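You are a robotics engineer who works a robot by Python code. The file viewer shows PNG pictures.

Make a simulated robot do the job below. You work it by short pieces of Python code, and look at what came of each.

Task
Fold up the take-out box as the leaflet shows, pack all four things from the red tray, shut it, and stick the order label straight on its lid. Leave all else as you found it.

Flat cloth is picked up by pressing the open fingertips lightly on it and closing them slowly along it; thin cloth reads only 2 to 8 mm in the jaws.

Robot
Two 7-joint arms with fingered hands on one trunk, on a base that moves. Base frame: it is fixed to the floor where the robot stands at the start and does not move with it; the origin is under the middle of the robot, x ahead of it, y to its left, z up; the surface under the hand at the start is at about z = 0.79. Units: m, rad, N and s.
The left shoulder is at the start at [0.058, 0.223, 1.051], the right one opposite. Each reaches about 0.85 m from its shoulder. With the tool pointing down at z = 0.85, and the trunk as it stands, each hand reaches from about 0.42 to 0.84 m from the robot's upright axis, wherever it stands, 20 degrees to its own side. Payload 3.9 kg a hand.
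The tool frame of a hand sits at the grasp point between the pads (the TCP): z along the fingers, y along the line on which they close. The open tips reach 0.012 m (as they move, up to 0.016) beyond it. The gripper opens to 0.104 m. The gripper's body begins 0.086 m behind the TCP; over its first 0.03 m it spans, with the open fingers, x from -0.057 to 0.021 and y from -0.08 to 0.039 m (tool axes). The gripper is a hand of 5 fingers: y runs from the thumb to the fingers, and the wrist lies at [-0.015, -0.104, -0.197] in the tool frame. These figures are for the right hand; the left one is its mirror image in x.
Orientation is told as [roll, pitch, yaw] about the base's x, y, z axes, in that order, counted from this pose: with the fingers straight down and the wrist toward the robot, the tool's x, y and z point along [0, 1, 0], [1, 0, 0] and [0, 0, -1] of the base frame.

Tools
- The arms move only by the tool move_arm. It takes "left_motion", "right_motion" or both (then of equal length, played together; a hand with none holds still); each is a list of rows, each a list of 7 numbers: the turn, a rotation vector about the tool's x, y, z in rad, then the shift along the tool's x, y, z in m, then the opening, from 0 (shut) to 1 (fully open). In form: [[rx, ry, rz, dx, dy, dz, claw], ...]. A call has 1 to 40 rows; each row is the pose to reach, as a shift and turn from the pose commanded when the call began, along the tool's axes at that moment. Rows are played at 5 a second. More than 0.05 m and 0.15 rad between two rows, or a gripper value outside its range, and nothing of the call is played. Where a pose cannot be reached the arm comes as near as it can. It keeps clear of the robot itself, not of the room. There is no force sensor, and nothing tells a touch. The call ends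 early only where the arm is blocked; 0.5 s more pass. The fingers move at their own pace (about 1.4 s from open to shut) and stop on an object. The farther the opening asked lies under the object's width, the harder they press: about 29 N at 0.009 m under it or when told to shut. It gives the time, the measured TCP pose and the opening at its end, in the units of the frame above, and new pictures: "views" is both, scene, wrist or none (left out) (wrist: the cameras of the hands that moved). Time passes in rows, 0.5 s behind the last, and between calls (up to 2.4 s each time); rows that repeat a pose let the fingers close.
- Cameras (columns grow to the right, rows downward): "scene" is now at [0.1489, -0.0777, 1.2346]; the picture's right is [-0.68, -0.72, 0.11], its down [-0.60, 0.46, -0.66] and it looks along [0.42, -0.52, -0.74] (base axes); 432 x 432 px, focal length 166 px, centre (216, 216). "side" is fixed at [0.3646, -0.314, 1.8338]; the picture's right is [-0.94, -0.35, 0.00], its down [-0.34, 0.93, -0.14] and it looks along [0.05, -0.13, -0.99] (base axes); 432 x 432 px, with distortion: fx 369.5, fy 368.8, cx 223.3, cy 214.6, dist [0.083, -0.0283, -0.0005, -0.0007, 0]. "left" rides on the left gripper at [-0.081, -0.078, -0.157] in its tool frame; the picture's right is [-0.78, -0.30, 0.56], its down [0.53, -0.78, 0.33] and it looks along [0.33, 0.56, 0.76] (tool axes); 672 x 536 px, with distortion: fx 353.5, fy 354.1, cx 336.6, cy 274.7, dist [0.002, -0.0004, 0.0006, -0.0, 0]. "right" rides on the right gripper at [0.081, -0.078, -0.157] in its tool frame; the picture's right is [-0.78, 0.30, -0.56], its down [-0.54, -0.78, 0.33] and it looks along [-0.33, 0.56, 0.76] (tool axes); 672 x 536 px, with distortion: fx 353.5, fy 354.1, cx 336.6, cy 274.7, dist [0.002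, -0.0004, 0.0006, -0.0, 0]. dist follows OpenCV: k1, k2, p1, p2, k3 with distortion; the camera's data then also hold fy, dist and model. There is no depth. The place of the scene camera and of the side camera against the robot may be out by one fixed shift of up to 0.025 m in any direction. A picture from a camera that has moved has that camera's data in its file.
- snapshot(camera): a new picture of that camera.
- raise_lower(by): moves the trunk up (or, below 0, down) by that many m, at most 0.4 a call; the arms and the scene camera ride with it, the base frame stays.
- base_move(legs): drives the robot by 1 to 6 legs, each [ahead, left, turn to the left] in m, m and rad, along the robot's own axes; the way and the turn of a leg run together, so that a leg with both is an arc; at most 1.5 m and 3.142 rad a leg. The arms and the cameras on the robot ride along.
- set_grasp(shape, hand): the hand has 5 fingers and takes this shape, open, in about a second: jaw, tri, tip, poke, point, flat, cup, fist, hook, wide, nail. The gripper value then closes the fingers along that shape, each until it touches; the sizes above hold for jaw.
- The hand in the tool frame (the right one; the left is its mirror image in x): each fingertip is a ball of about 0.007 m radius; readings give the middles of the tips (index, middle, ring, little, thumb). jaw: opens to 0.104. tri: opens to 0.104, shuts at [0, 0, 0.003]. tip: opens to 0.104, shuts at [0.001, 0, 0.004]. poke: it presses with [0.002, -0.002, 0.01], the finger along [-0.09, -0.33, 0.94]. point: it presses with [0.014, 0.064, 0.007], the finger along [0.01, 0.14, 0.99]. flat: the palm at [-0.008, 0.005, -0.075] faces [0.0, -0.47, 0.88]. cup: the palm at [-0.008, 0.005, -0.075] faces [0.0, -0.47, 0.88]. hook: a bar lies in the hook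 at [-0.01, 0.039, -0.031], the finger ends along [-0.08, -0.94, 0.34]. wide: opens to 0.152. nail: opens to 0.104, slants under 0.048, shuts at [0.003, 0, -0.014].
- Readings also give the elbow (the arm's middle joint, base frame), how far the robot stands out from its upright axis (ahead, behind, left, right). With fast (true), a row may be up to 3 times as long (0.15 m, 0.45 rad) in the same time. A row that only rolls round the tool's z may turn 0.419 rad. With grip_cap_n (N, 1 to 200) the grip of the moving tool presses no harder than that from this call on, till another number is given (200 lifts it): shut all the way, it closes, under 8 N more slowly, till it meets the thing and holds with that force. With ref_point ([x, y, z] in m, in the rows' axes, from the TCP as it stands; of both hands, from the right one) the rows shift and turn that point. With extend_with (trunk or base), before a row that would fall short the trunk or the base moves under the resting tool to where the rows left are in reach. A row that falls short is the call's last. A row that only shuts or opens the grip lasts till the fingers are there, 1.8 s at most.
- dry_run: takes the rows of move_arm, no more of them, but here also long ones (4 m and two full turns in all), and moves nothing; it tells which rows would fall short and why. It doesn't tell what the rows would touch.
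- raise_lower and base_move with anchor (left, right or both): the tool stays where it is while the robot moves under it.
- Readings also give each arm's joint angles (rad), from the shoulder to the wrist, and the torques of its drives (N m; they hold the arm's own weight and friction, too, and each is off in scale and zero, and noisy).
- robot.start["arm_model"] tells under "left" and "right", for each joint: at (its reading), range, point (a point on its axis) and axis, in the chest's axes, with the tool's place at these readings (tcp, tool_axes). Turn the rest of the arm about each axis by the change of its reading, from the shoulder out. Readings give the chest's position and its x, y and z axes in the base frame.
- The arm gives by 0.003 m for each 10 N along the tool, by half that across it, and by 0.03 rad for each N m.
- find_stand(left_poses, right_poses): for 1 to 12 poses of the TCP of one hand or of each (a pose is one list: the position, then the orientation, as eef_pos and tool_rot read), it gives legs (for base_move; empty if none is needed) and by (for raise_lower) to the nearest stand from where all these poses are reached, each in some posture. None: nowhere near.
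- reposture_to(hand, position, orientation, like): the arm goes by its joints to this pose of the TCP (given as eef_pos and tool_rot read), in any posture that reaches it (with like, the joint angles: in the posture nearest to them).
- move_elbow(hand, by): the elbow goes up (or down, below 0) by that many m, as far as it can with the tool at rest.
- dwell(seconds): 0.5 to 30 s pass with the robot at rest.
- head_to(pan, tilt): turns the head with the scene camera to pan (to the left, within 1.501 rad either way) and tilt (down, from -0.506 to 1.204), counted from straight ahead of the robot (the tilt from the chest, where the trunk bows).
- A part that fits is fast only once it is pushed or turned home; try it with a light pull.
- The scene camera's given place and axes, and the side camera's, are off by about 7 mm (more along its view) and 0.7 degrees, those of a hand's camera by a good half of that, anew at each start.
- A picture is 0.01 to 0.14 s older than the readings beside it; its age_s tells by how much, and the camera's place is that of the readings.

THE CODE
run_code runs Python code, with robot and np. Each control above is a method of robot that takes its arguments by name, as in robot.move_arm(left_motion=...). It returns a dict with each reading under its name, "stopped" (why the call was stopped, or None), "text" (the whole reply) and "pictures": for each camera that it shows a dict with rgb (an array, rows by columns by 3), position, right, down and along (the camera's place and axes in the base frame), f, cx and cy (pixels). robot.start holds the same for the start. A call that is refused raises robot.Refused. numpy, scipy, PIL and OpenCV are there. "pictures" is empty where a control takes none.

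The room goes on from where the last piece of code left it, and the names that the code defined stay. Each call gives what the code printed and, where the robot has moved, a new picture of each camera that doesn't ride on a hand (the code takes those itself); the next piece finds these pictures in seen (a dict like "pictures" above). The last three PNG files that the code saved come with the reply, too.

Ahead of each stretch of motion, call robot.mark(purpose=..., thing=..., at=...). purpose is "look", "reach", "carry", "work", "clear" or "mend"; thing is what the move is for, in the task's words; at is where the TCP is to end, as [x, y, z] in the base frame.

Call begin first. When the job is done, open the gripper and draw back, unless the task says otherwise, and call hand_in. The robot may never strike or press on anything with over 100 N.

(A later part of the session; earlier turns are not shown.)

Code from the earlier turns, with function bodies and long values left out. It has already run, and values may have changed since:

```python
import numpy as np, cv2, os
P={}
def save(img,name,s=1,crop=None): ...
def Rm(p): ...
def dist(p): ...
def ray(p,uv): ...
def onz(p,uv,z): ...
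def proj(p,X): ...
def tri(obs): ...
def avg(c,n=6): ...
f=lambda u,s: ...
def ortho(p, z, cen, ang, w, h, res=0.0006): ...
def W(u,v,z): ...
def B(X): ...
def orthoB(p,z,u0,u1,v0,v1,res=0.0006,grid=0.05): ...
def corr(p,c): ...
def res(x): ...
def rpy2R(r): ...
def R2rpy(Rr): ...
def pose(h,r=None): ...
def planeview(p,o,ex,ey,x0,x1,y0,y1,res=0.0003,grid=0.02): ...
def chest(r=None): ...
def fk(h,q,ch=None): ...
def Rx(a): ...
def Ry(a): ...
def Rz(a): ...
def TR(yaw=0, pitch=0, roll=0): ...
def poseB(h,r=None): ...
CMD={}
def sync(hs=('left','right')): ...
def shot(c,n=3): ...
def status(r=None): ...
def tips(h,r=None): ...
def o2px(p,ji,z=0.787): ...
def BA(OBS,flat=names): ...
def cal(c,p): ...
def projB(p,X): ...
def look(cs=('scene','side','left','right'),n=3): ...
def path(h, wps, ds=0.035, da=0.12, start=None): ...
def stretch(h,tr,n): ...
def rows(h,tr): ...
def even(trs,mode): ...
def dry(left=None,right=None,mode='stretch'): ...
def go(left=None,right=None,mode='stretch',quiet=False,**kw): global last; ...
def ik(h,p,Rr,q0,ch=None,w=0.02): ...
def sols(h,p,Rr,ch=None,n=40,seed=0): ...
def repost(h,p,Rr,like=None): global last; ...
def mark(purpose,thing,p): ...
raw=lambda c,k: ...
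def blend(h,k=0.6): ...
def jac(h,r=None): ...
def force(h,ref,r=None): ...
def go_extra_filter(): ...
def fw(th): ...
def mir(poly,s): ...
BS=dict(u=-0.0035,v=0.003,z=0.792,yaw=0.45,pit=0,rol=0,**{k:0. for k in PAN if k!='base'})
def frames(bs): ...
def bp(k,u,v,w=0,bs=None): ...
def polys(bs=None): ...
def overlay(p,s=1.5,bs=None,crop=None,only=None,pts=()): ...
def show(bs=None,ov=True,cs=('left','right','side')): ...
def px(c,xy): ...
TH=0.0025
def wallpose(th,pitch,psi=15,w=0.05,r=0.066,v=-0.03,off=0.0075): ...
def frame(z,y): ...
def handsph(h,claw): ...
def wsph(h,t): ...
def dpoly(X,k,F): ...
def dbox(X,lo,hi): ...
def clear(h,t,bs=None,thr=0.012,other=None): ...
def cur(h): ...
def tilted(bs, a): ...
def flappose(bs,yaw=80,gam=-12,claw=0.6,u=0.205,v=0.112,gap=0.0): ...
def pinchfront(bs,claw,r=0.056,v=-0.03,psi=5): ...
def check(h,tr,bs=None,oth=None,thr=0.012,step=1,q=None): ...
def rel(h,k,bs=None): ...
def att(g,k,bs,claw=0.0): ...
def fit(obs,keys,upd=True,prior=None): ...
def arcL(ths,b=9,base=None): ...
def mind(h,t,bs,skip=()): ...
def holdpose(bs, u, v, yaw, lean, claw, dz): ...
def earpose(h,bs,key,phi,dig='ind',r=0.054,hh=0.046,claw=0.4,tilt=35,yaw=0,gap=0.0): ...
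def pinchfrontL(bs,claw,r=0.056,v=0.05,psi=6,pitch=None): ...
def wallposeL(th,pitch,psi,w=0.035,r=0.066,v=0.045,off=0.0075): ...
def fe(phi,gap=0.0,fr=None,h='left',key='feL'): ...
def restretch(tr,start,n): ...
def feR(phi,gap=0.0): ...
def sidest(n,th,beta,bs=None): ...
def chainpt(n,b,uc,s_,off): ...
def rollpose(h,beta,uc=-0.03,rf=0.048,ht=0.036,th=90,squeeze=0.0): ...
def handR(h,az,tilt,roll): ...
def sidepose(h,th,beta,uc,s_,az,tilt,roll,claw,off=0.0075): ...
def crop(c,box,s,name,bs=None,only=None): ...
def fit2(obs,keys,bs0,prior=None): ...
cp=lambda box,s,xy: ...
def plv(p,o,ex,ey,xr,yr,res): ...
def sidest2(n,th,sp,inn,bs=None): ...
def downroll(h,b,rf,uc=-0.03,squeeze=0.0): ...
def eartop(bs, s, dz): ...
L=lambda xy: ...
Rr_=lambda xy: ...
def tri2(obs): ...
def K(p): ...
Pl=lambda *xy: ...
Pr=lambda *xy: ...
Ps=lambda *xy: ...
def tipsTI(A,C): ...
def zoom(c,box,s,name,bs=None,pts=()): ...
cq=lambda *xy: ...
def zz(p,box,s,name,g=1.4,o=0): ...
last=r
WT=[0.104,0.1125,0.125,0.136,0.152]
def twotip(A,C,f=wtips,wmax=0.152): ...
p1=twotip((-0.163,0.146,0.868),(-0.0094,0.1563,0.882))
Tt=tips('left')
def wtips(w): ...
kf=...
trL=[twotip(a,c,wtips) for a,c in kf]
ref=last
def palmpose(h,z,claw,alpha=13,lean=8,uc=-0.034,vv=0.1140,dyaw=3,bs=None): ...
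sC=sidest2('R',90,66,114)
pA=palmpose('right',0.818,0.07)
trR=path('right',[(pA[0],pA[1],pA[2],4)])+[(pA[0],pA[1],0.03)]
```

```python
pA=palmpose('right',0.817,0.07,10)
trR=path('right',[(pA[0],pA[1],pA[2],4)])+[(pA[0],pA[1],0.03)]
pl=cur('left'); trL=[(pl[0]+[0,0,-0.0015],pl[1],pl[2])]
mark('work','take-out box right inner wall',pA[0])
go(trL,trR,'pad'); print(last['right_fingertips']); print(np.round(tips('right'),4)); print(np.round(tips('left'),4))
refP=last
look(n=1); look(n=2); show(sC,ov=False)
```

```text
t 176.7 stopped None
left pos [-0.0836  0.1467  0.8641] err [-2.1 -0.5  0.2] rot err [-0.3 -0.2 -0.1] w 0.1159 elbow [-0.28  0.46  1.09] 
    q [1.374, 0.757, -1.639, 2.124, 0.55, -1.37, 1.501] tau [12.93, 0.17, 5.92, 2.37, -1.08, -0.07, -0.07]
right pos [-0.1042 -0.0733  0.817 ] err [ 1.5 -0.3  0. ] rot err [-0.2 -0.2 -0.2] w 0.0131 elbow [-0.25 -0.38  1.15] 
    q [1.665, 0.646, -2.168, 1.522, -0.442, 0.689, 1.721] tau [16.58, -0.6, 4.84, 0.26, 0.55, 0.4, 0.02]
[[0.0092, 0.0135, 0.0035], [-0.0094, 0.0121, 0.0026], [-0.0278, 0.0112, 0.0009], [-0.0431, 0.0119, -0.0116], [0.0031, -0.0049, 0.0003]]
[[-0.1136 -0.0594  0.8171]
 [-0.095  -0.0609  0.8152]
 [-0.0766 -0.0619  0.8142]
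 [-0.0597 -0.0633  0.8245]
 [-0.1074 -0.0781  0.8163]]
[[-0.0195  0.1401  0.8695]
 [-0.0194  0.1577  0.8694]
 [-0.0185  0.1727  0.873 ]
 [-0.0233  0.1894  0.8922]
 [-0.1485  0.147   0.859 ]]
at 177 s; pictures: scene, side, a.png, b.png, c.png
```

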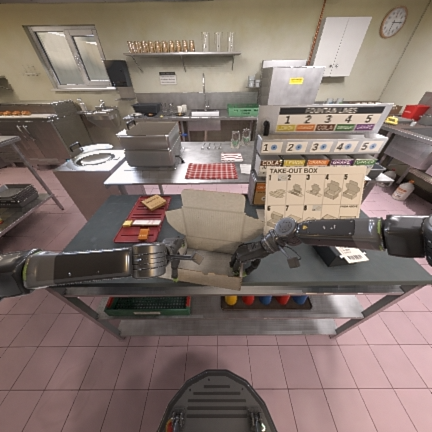

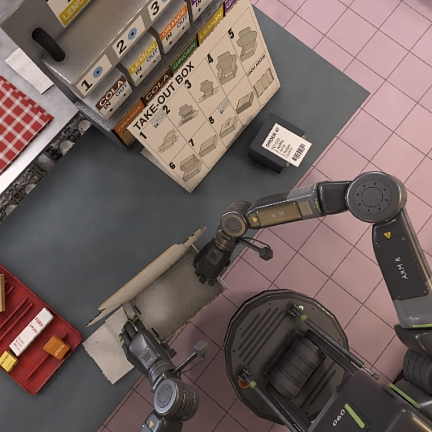

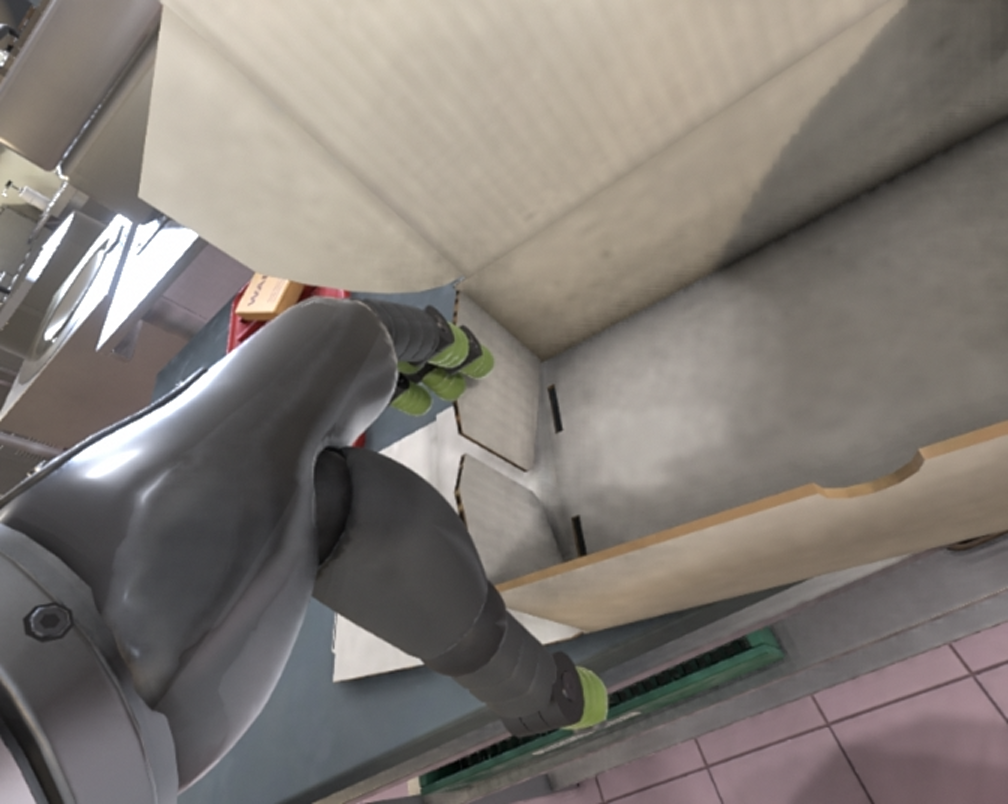

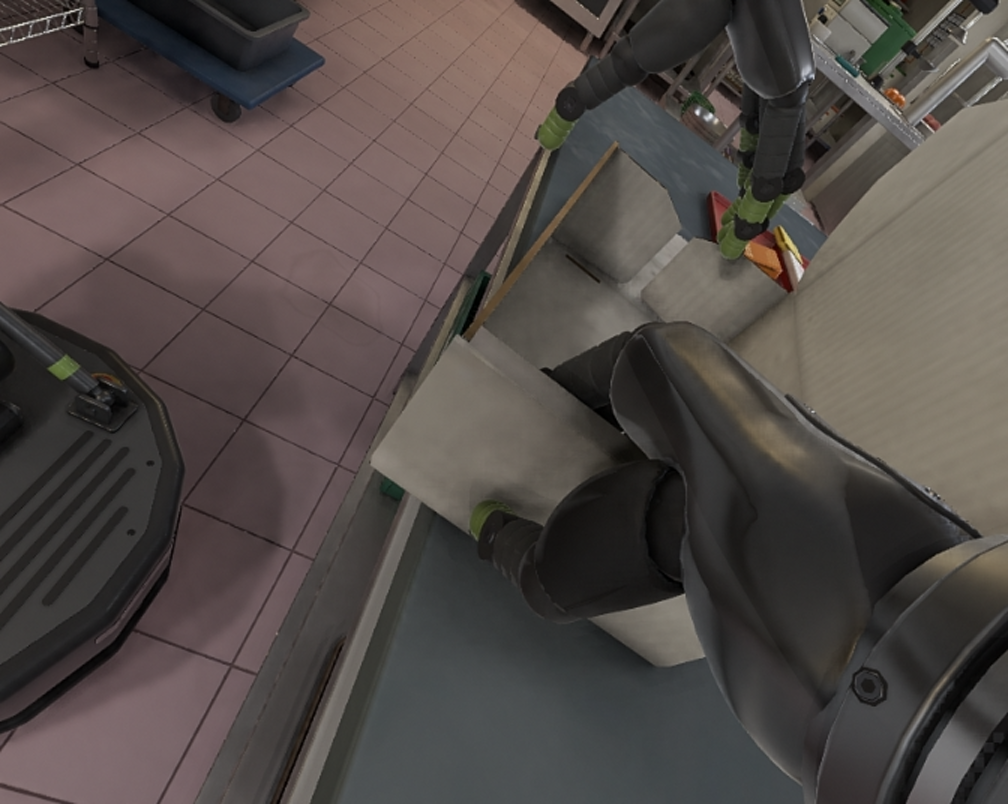

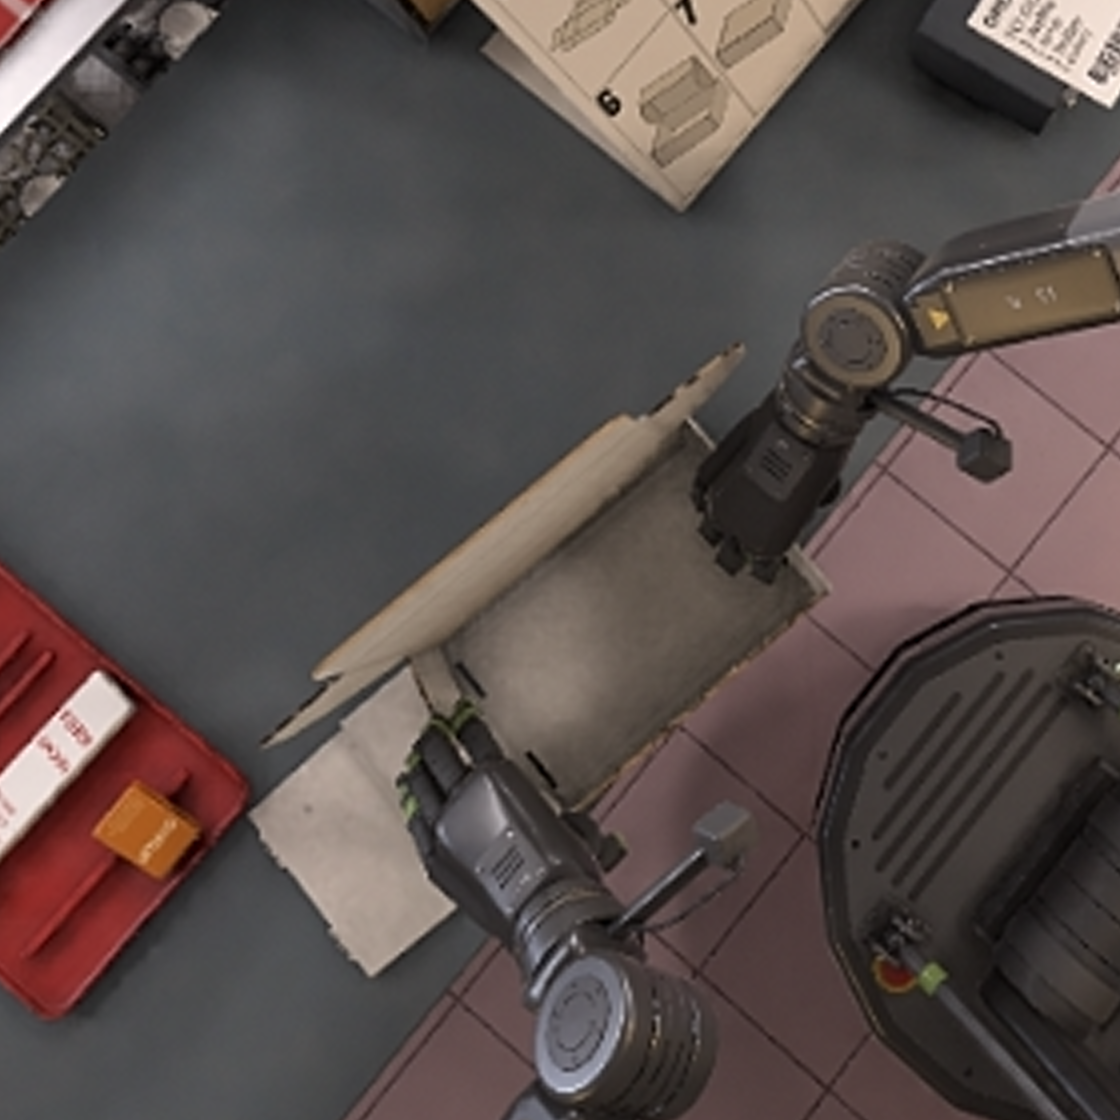

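```python
obs=[('right','soR',(-0.0753,-0.1965,-TH),Pr(457,337)),('right','soR',(-0.0753,-0.1165,-TH),Pr(369,460)),
('right','front',(-0.1515,0.1153,0),Pr(619,143)),('right','feL',(-0.1343,0.1843,-TH/2),Pr(681,229)),('right','back',(0.1522,0.1153,0),Pr(789,292)),
('left','base',(0.074,0.1153,0),Pl(542,361)),('left','inL',(-0.0684,0.2785,0),Pl(333,682)),('left','front',(-0.1515,0.0095,0),Pl(812,483)),('left','front',(-0.1515,-0.0095,0),Pl(919,449)),
('left','back',(0.1522,0.1153,0),Pl(456,283)),('left','flL',(0.265,0.1755,0),Pl(139,197)),('left','feL',(-0.1343,0.1843,-TH/2),Pl(463,455)),('left','beL',(0.1343,0.1843,-TH/2),Pl(459,432)),
('side','inL',(0.0684,0.2785,0),Ps(249,812)),('side','inL',(-0.0684,0.2785,0),Ps(370,977)),('side','flL',(0.265,0.1755,0),Ps(262,744)),('side','flR',(0.265,-0.1755,0),Ps(741,344))]
del obs[7:9]
b8=fit2(obs,['u','v','yaw','front','back','lid','soR','feL','beL'],dict(sC,yaw=-10))
print(bp('inL',0.0684,0.2785,0,b8))
pc=cur('right')
for dz in (0.003,0.007,0.011,0.015): print(dz,clear('right',(pc[0]-[0,0,dz],pc[1],0.09),b8,0.003))
show(b8)
```

```text
{'u': -0.0585, 'v': 0.0394, 'yaw': -9.9, 'front': 92.1, 'back': 90.7, 'lid': -1.7, 'soR': 90.7, 'feL': 76.0, 'beL': 76.1} res [-2.1 -1.8 -1.3  4.1 -0.2  1.   1.1 -0.5  4.8 -1.9 -1.7 -1.3  2.3 -0.5 -2.7  1.6 -4.7 -2.5 -0.1 -0.3  0.2  1.  -0.6 -0.3  0.2 -0.9 -0.6  1.   0.3 -0.3]
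[0.05661245 0.30203665 0.7925    ]
0.003 feR:indT -1,midT 2; soR:indT 1; spR:ind1 1,palm 2; inR:indT -6,midT -3,ind1 -1,ringT -1
0.007 feR:indT -1,midT 2; soR:indT 1; spR:ind1 -1,palm -1,mid1 3; inR:indT -6,ind1 -3,midT -3,palm -1
0.011 feR:indT -1,midT 2; soR:indT 1,palm 1; spR:palm -4,ind1 -1,mid1 2; inR:indT -6,palm -4,ind1 -3,midT -3
0.015 base:midT -1,ringT 0,indT 2; feR:indT -1,midT 2; soR:palm -3,indT 1; spR:palm -8,ind1 -3,mid1 1,ring1 2; inR:palm -8,indT -6,ind1 -4,midT -3; table:thT 0,midT 2
at 177 s; pictures: a.png, b.png, c.png
```

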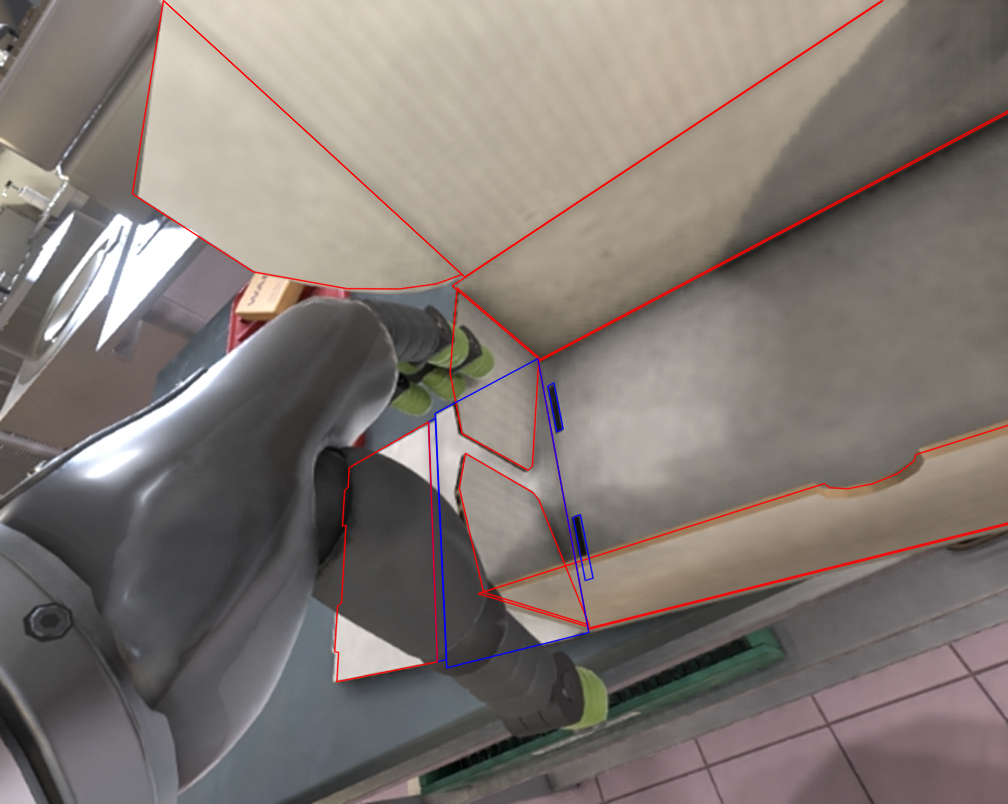

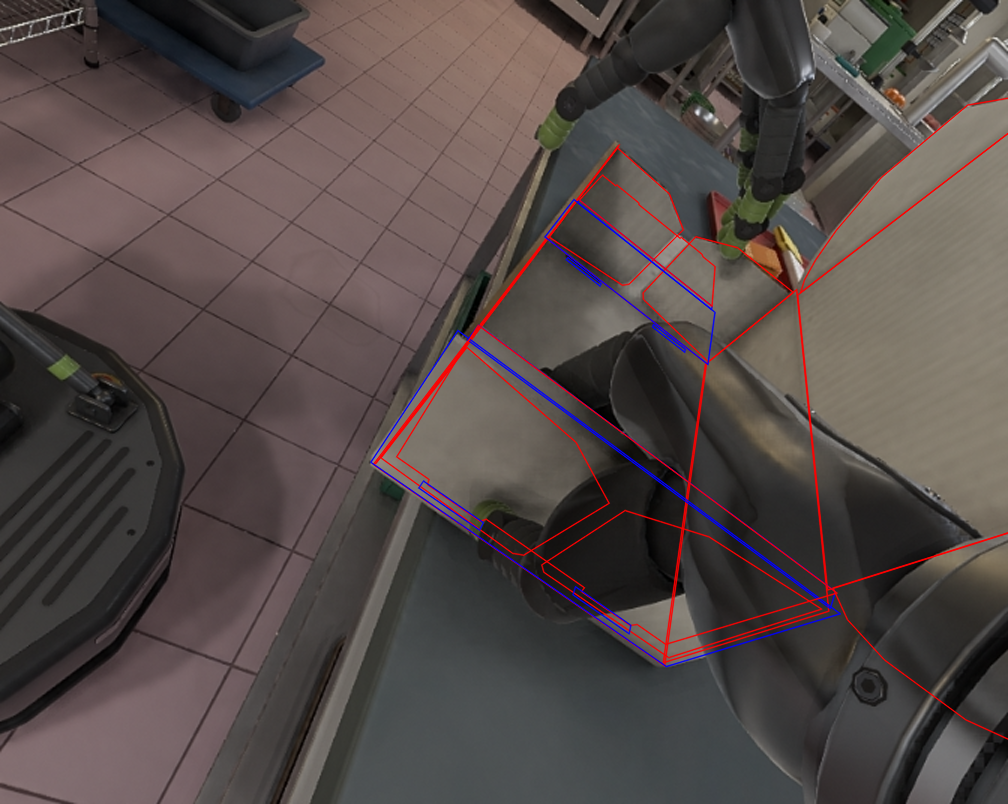

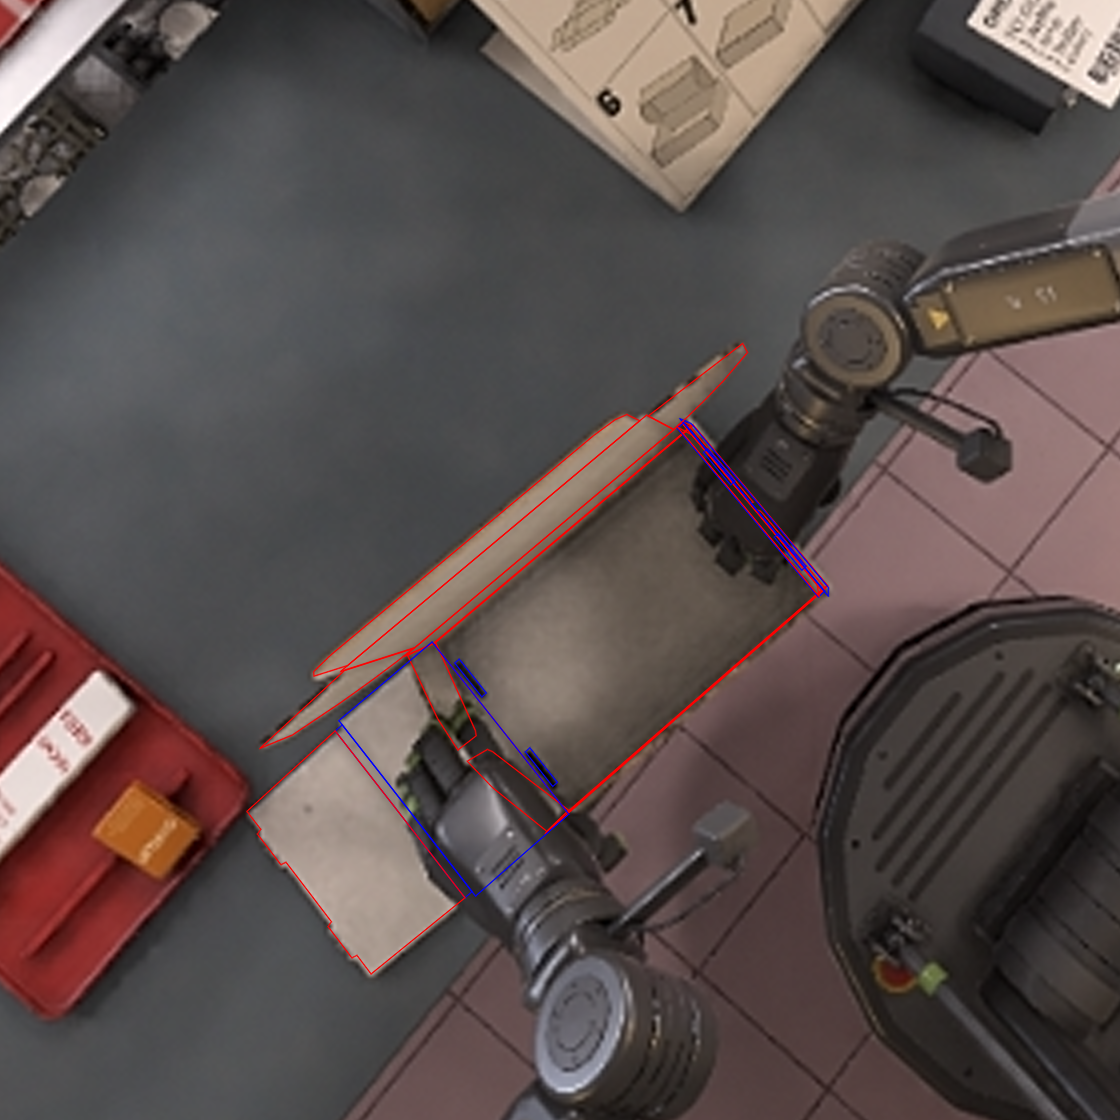

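```python
BS.update(b8); P_b2=dict(P)
trR=[(pc[0]-[0,0,dz],pc[1],0.03) for dz in (0.004,0.008,0.011,0.014)]
mark('work','take-out box right inner wall',trR[-1][0])
go(right=trR); print(last['right_fingertips']); print(np.round(tips('right'),4), force('right',refP))
look(n=1); look(n=3); show(BS,ov=False)
zz(P_b2['right'],(280,195,360,265),8,'a.png',1.5); zz(P['right'],(280,185,360,255),8,'c.png',1.5)
```

```text
t 178.0 stopped None
left pos [-0.0832  0.1456  0.8642] err [-1.7 -1.7  0.3] rot err [-0.3 -0.2 -0.1] w 0.1158 elbow [-0.28  0.45  1.09] 
    q [1.372, 0.756, -1.639, 2.121, 0.552, -1.367, 1.499] tau [13.6, 0.28, 6.27, 2.56, -1.02, -0.09, -0.11]
right pos [-0.1046 -0.0734  0.813 ] err [ 1.2 -0.4 10. ] rot err [ 0.2 -0.2 -0.2] w 0.0132 elbow [-0.25 -0.39  1.15] 
    q [1.646, 0.644, -2.157, 1.504, -0.436, 0.696, 1.703] tau [7.26, -2.63, 0.59, -0.45, -1.01, -0.99, -0.27]
[[0.0088, 0.0149, 0.0044], [-0.0114, 0.0121, 0.0034], [-0.0278, 0.0112, 0.0009], [-0.0422, 0.011, -0.0116], [0.0025, -0.0035, -0.0001]]
[[-0.1137 -0.0581  0.8125]
 [-0.0936 -0.0608  0.8103]
 [-0.077  -0.062   0.8103]
 [-0.061  -0.0643  0.8205]
 [-0.1071 -0.0769  0.8128]] [  3.3   6.9 -21.5]
at 178 s; pictures: scene, side, b.png, a.png, c.png
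```

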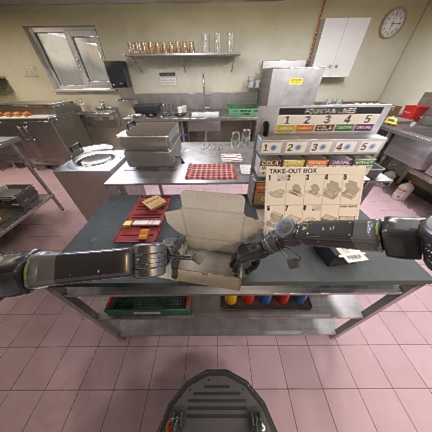

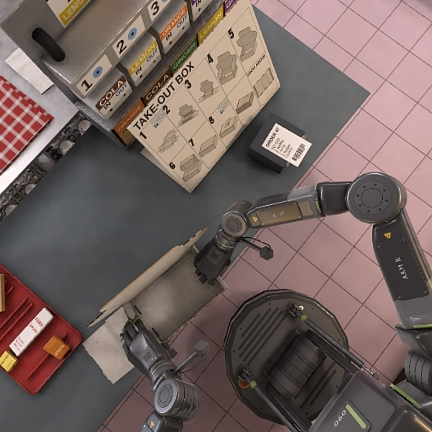

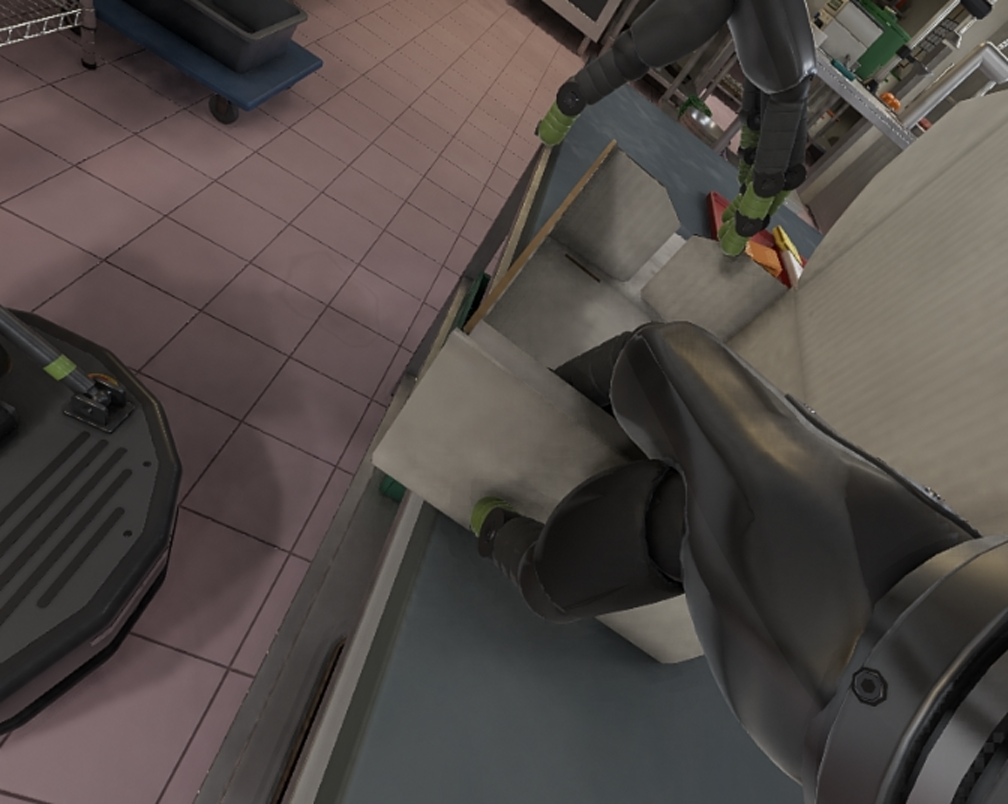

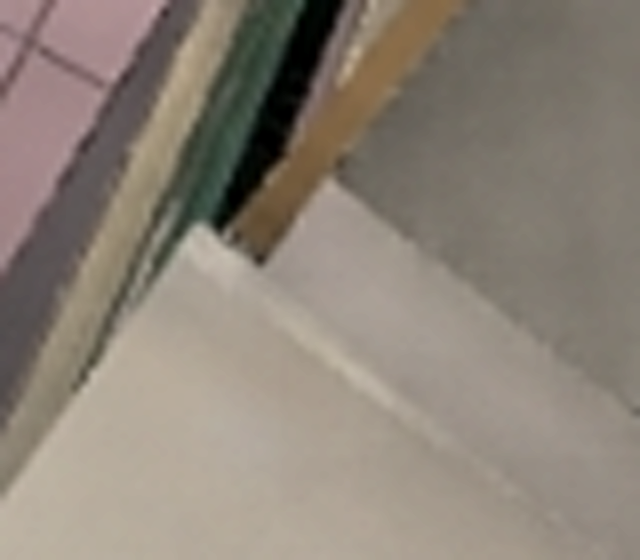

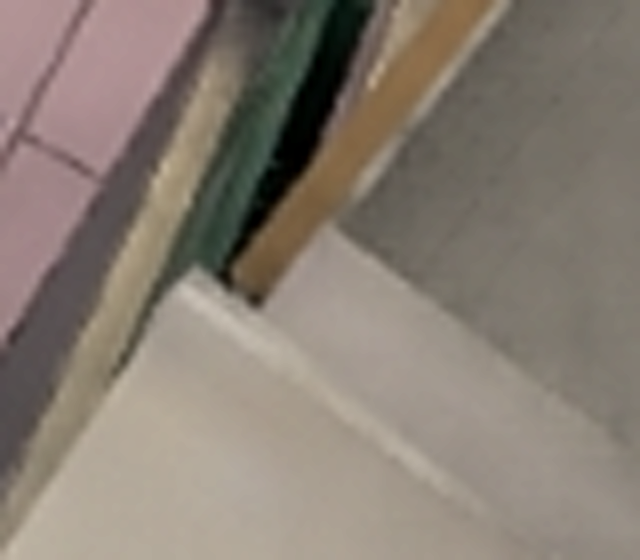

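```python
pc=cur('right'); pl=cur('left')
p_un=np.r_[pc[0][:2],0.8135]
tgt=(p_un+[-0.011,-0.004,0],Rz(11)@pc[1],0.03)
trR=path('right',[(p_un,pc[1],0.03,2),(tgt[0],tgt[1],0.03,5)])
trL=path('left',[(pl[0]+[0,0,0.03],pl[1],pl[2],2),(pl[0]+[-0.02,0,0.04],pl[1],0.66,5)])
bt=dict(BS,yaw=0,u=-0.08,v=0.037); check('left',trL[2:],bt,tgt,0.012)
mark('carry','take-out box',tgt[0])
go(trL,trR,'pad'); print(np.round(tips('right'),4))
look(n=1); look(n=2); show(bt)
```

```text
q end [ 1.44  0.77 -1.59  2.21  0.65 -1.46  1.49]
t 180.0 stopped None
left pos [-0.1028  0.1481  0.903 ] err [-1.4  0.8 -0.9] rot err [-0.3 -0.1 -0.1] w 0.0961 elbow [-0.28  0.46  1.11] 
    q [1.44, 0.782, -1.6, 2.227, 0.639, -1.456, 1.508] tau [12.77, 0.2, 6.21, 2.24, -1.0, -0.13, -0.07]
right pos [-0.1172 -0.0766  0.8149] err [-0.5  0.4  1.4] rot err [ 0.1  0.  -0.2] w 0.0118 elbow [-0.24 -0.38  1.15] 
    q [1.627, 0.609, -2.133, 1.442, -0.456, 0.867, 1.595] tau [15.02, -0.7, 4.48, -0.27, 0.34, 0.64, -0.02]
[[-0.1282 -0.0626  0.8146]
 [-0.1106 -0.0626  0.8122]
 [-0.0909 -0.0632  0.8123]
 [-0.0762 -0.0594  0.8222]
 [-0.1196 -0.0805  0.8163]]
at 180 s; pictures: scene, side, a.png, b.png, c.png
```

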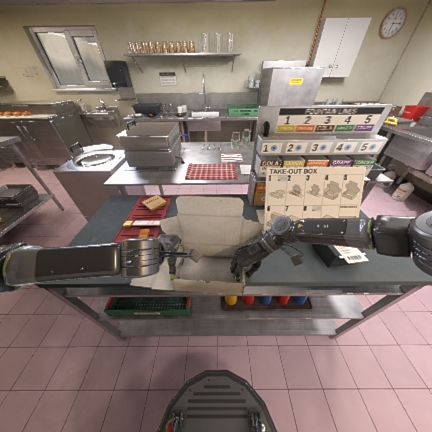

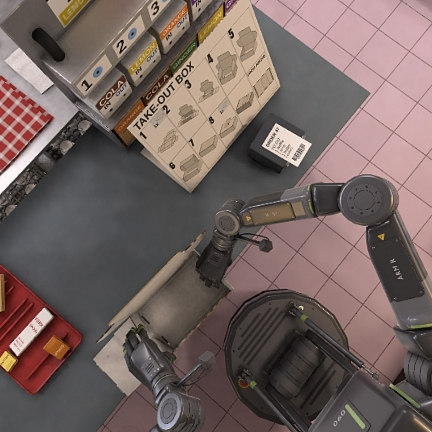

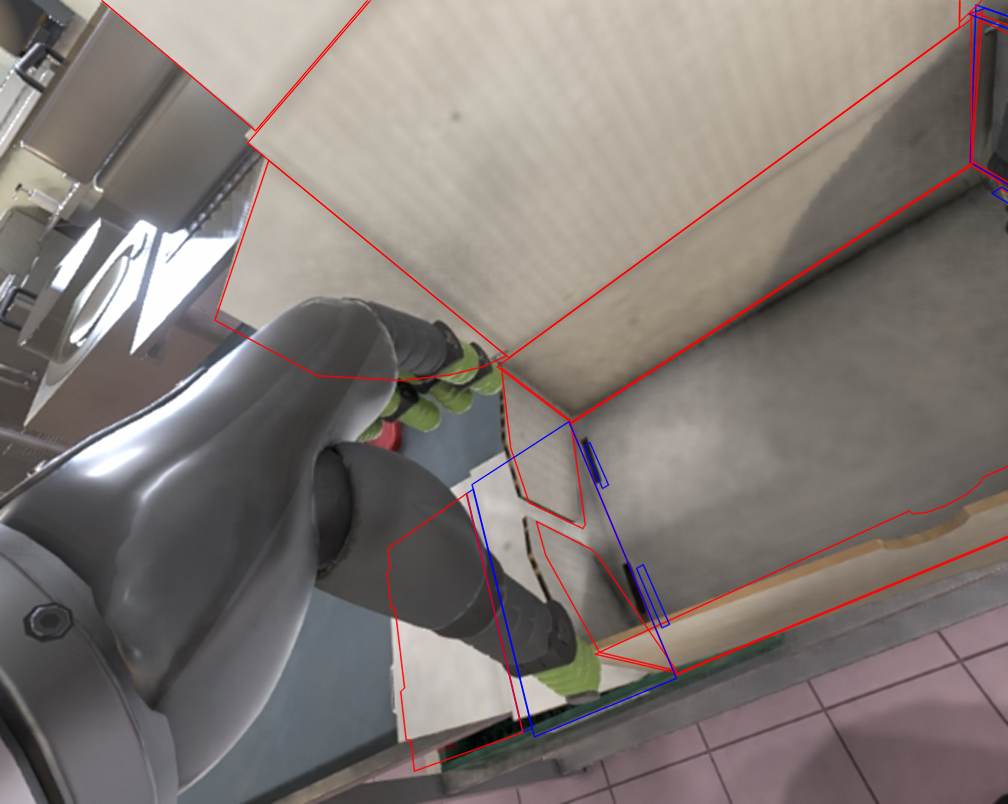

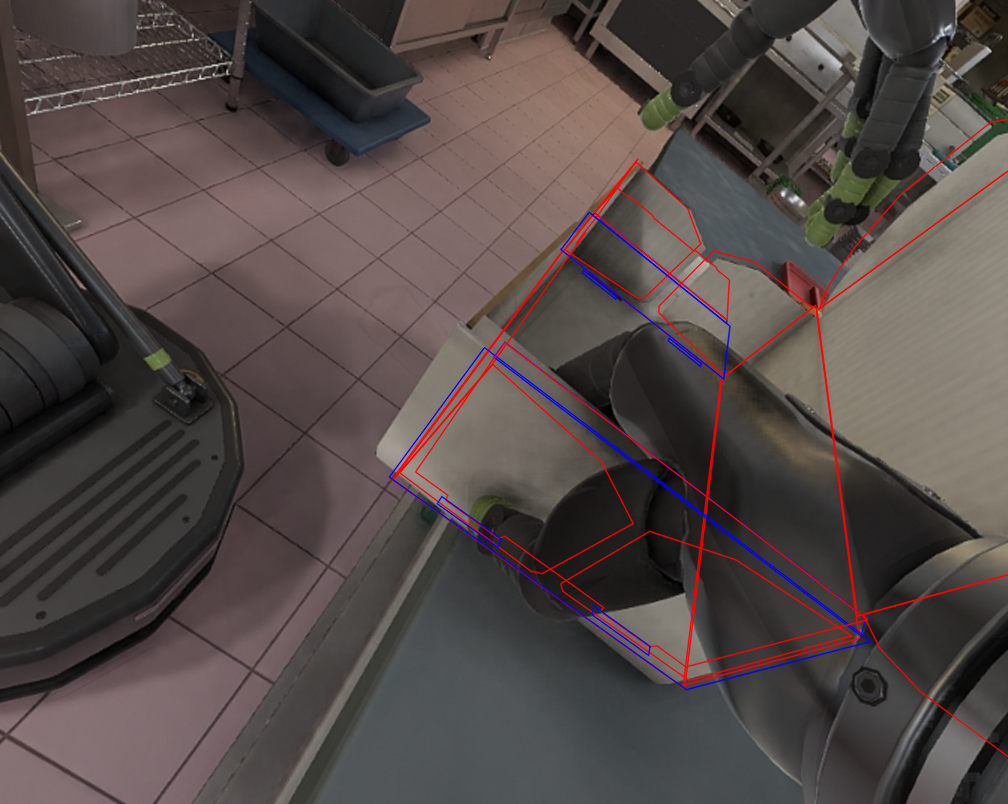

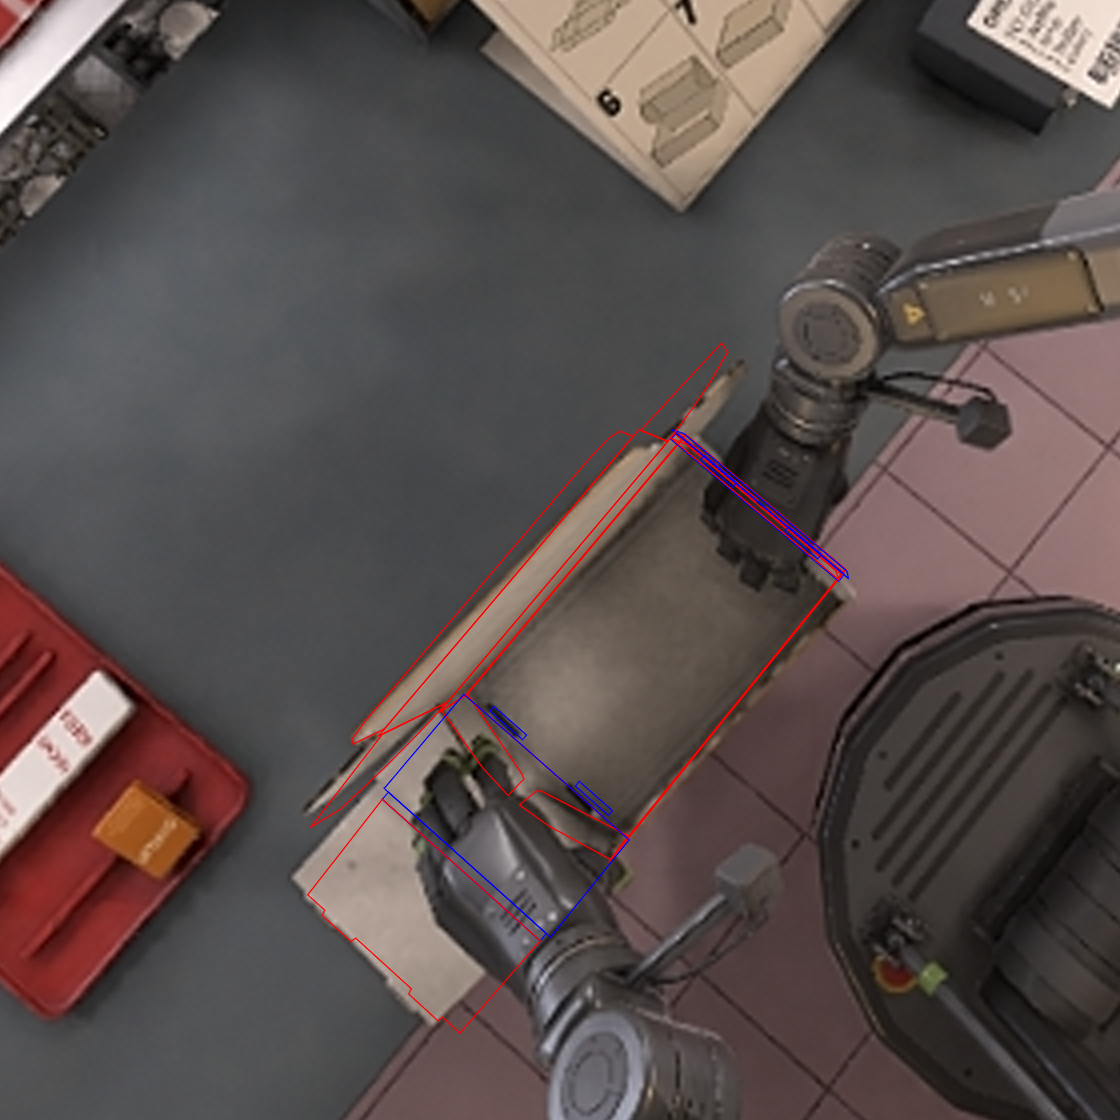

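```python
pc=cur('right')
trR=[(pc[0]+[0,0.001,0.002],pc[1],0.2),(pc[0]+[0,0.003,0.006],pc[1],0.4),(pc[0]+[0,0.004,0.010],pc[1],0.55)]
mark('clear','take-out box right side wall',trR[-1][0])
go(right=trR); print(np.round(tips('right'),4))
look(n=1); look(n=3); show(bt,ov=False)
```

```text
t 181.1 stopped None
left pos [-0.103   0.1479  0.9031] err [-1.5  0.6 -0.8] rot err [-0.3 -0.1 -0.1] w 0.1013 elbow [-0.28  0.46  1.11] 
    q [1.44, 0.782, -1.6, 2.227, 0.639, -1.456, 1.508] tau [12.72, -0.07, 6.02, 1.9, -1.08, -0.01, -0.13]
right pos [-0.1171 -0.0728  0.8234] err [-0.4  0.2 -0.1] rot err [-0.1  0.1 -0.1] w 0.0477 elbow [-0.24 -0.38  1.15] 
    q [1.648, 0.607, -2.135, 1.461, -0.457, 0.866, 1.618] tau [16.91, 0.71, 5.35, -0.63, 0.72, 0.38, 0.01]
[[-0.1319 -0.0388  0.8272]
 [-0.1121 -0.0415  0.8239]
 [-0.0946 -0.0404  0.8238]
 [-0.0783 -0.0372  0.8332]
 [-0.1128 -0.1046  0.8157]]
at 181 s; pictures: scene, side, a.png, b.png, c.png
```

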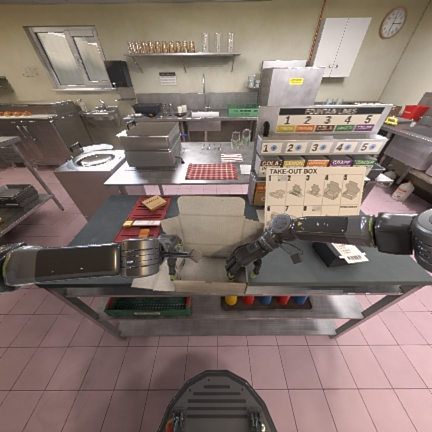

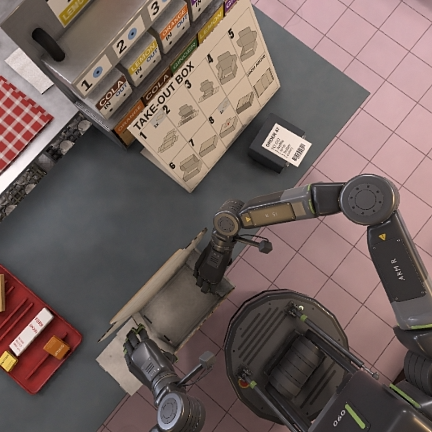

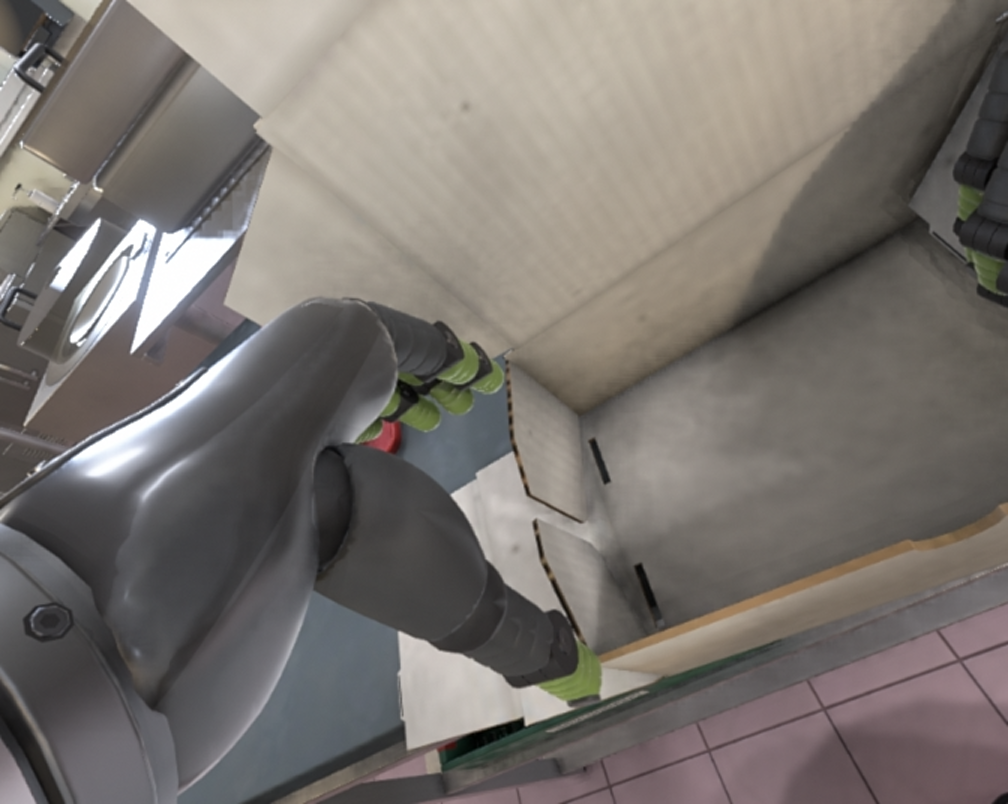

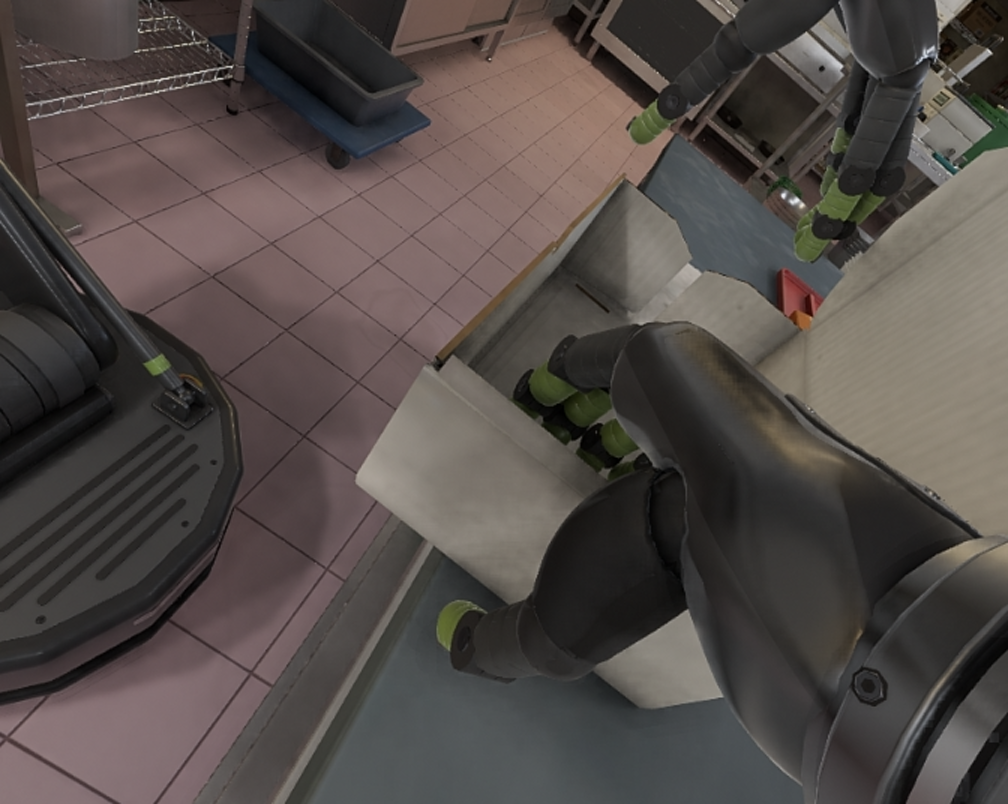

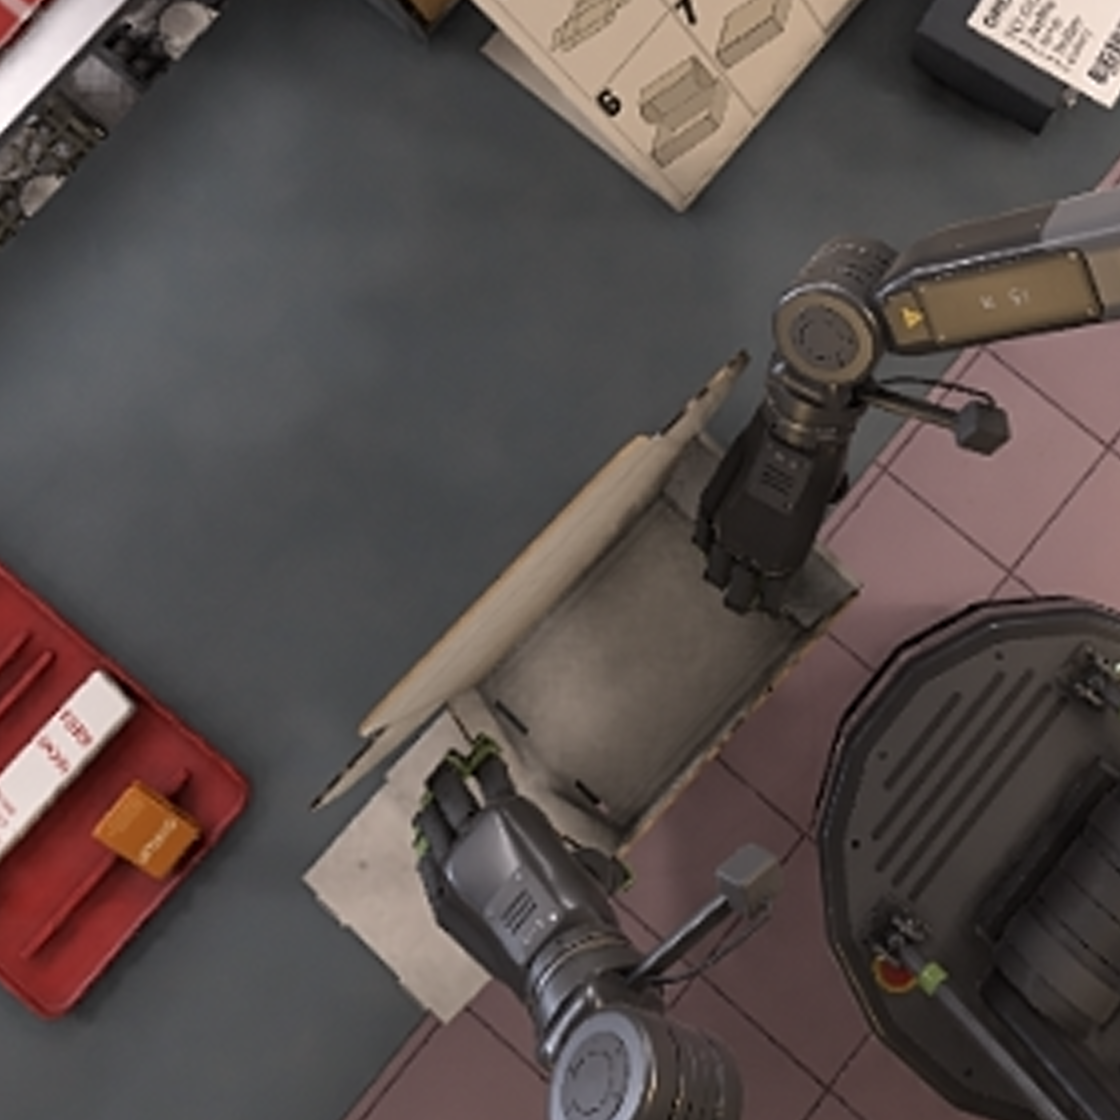

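```python
obs=[('right','soR',(-0.0753,-0.1965,-TH),Pr(425,367)),('right','soR',(-0.0753,-0.1165,-TH),Pr(355,481)),('right','soR',(0.0753,-0.1165,-TH),Pr(641,709)),
('right','front',(-0.1515,0.1153,0),Pr(626,179)),('right','feL',(-0.1343,0.1843,-TH/2),Pr(693,259)),
('left','base',(0.074,0.1153,0),Pl(579,414)),('left','inL',(-0.0684,0.2785,0),Pl(408,749)),('left','soL',(-0.0753,0.1965,0),Pl(526,726)),('left','inR',(0.0684,-0.2785,-TH),Pl(907,205)),
('left','back',(0.1522,0.1153,0),Pl(507,356)),('left','flL',(0.265,0.1755,0),Pl(224,303)),('left','feL',(-0.1343,0.1843,-TH/2),Pl(535,520)),('left','beL',(0.1343,0.1843,-TH/2),Pl(529,497)),
('side','inL',(0.0684,0.2785,0),Ps(304,879)),('side','inL',(-0.0684,0.2785,0),Ps(446,1024)),('side','flL',(0.265,0.1755,0),Ps(312,810)),('side','flR',(0.265,-0.1755,0),Ps(744,351))]
b9=fit2(obs,['u','v','yaw','front','back','lid','soR','inR','feL','beL'],dict(bt,spR=75,inR=75))
BS.update(b9)
ph=holdpose(BS,0.006,0.030,-90,4,0.5,0.0055); p0=CMD['left']
trL=path('left',[(np.array([-0.085,0.10,0.905]),TR(-40),0.55),(np.r_[ph[0][:2],0.885],TR(-80),0.5),(ph[0]+[0,0,0.03],ph[1],0.5),(ph[0]+[0,0,0.008],ph[1],0.5,1),(ph[0],ph[1],0.5,1)],start=(p0[0],p0[1],1.0))
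check('left',trL,BS,cur('right'),0.012); show(BS)
```

```text
{'u': -0.0844, 'v': 0.0352, 'yaw': -3.0, 'front': 92.0, 'back': 90.8, 'lid': -2.0, 'soR': 86.7, 'inR': 75.5, 'feL': 75.0, 'beL': 76.2} res [-1.3 -1.1 -2.   0.2  2.7  1.3  2.  -2.4 -0.6 -0.3 -1.1  0.6  1.   0.8  0.9 -1.2  0.   0.2 -1.8  1.3 -0.  -0.  -1.2 -1.5 -0.1 -0.5 -0.5 -0.5  0.  -0.1 -0.3  0.4  0.1 -0.3]
  4 [-0.088  0.108  0.905]  lid:lit1 10,lit2 10,litT 11
  5 [-0.085  0.1    0.905]  lid:lit1 7,lit2 7,litT 9
  6 [-0.084  0.094  0.902]  lid:lit1 5,lit2 5,litT 7
  7 [-0.082  0.088  0.898]  lid:lit1 4,lit2 4,litT 6
  8 [-0.081  0.082  0.895]  lid:lit1 4,lit2 4,litT 5,palm 10
  9 [-0.08   0.077  0.892]  lid:lit1 4,lit2 4,litT 5,palm 8
  10 [-0.078  0.071  0.888]  lid:lit1 5,lit2 5,litT 7,palm 7
  11 [-0.077  0.065  0.885]  lid:palm 6,lit1 7,lit2 7,litT 8
  12 [-0.077  0.065  0.856]  lid:palm 10
  14 [-0.077  0.065  0.806]  base:indT 3,midT 3,thT 4,ringT 8; table:indT 6,midT 6,thT 7,ringT 11
  15 [-0.077  0.065  0.798]  base:indT -5,midT -5,thT -4,ringT 0; table:indT -2,midT -2,thT -1,ringT 3
  q end [ 1.28  0.57 -1.56  1.52  1.72 -0.86 -0.87]
at 181 s; pictures: a.png, b.png, c.png
```

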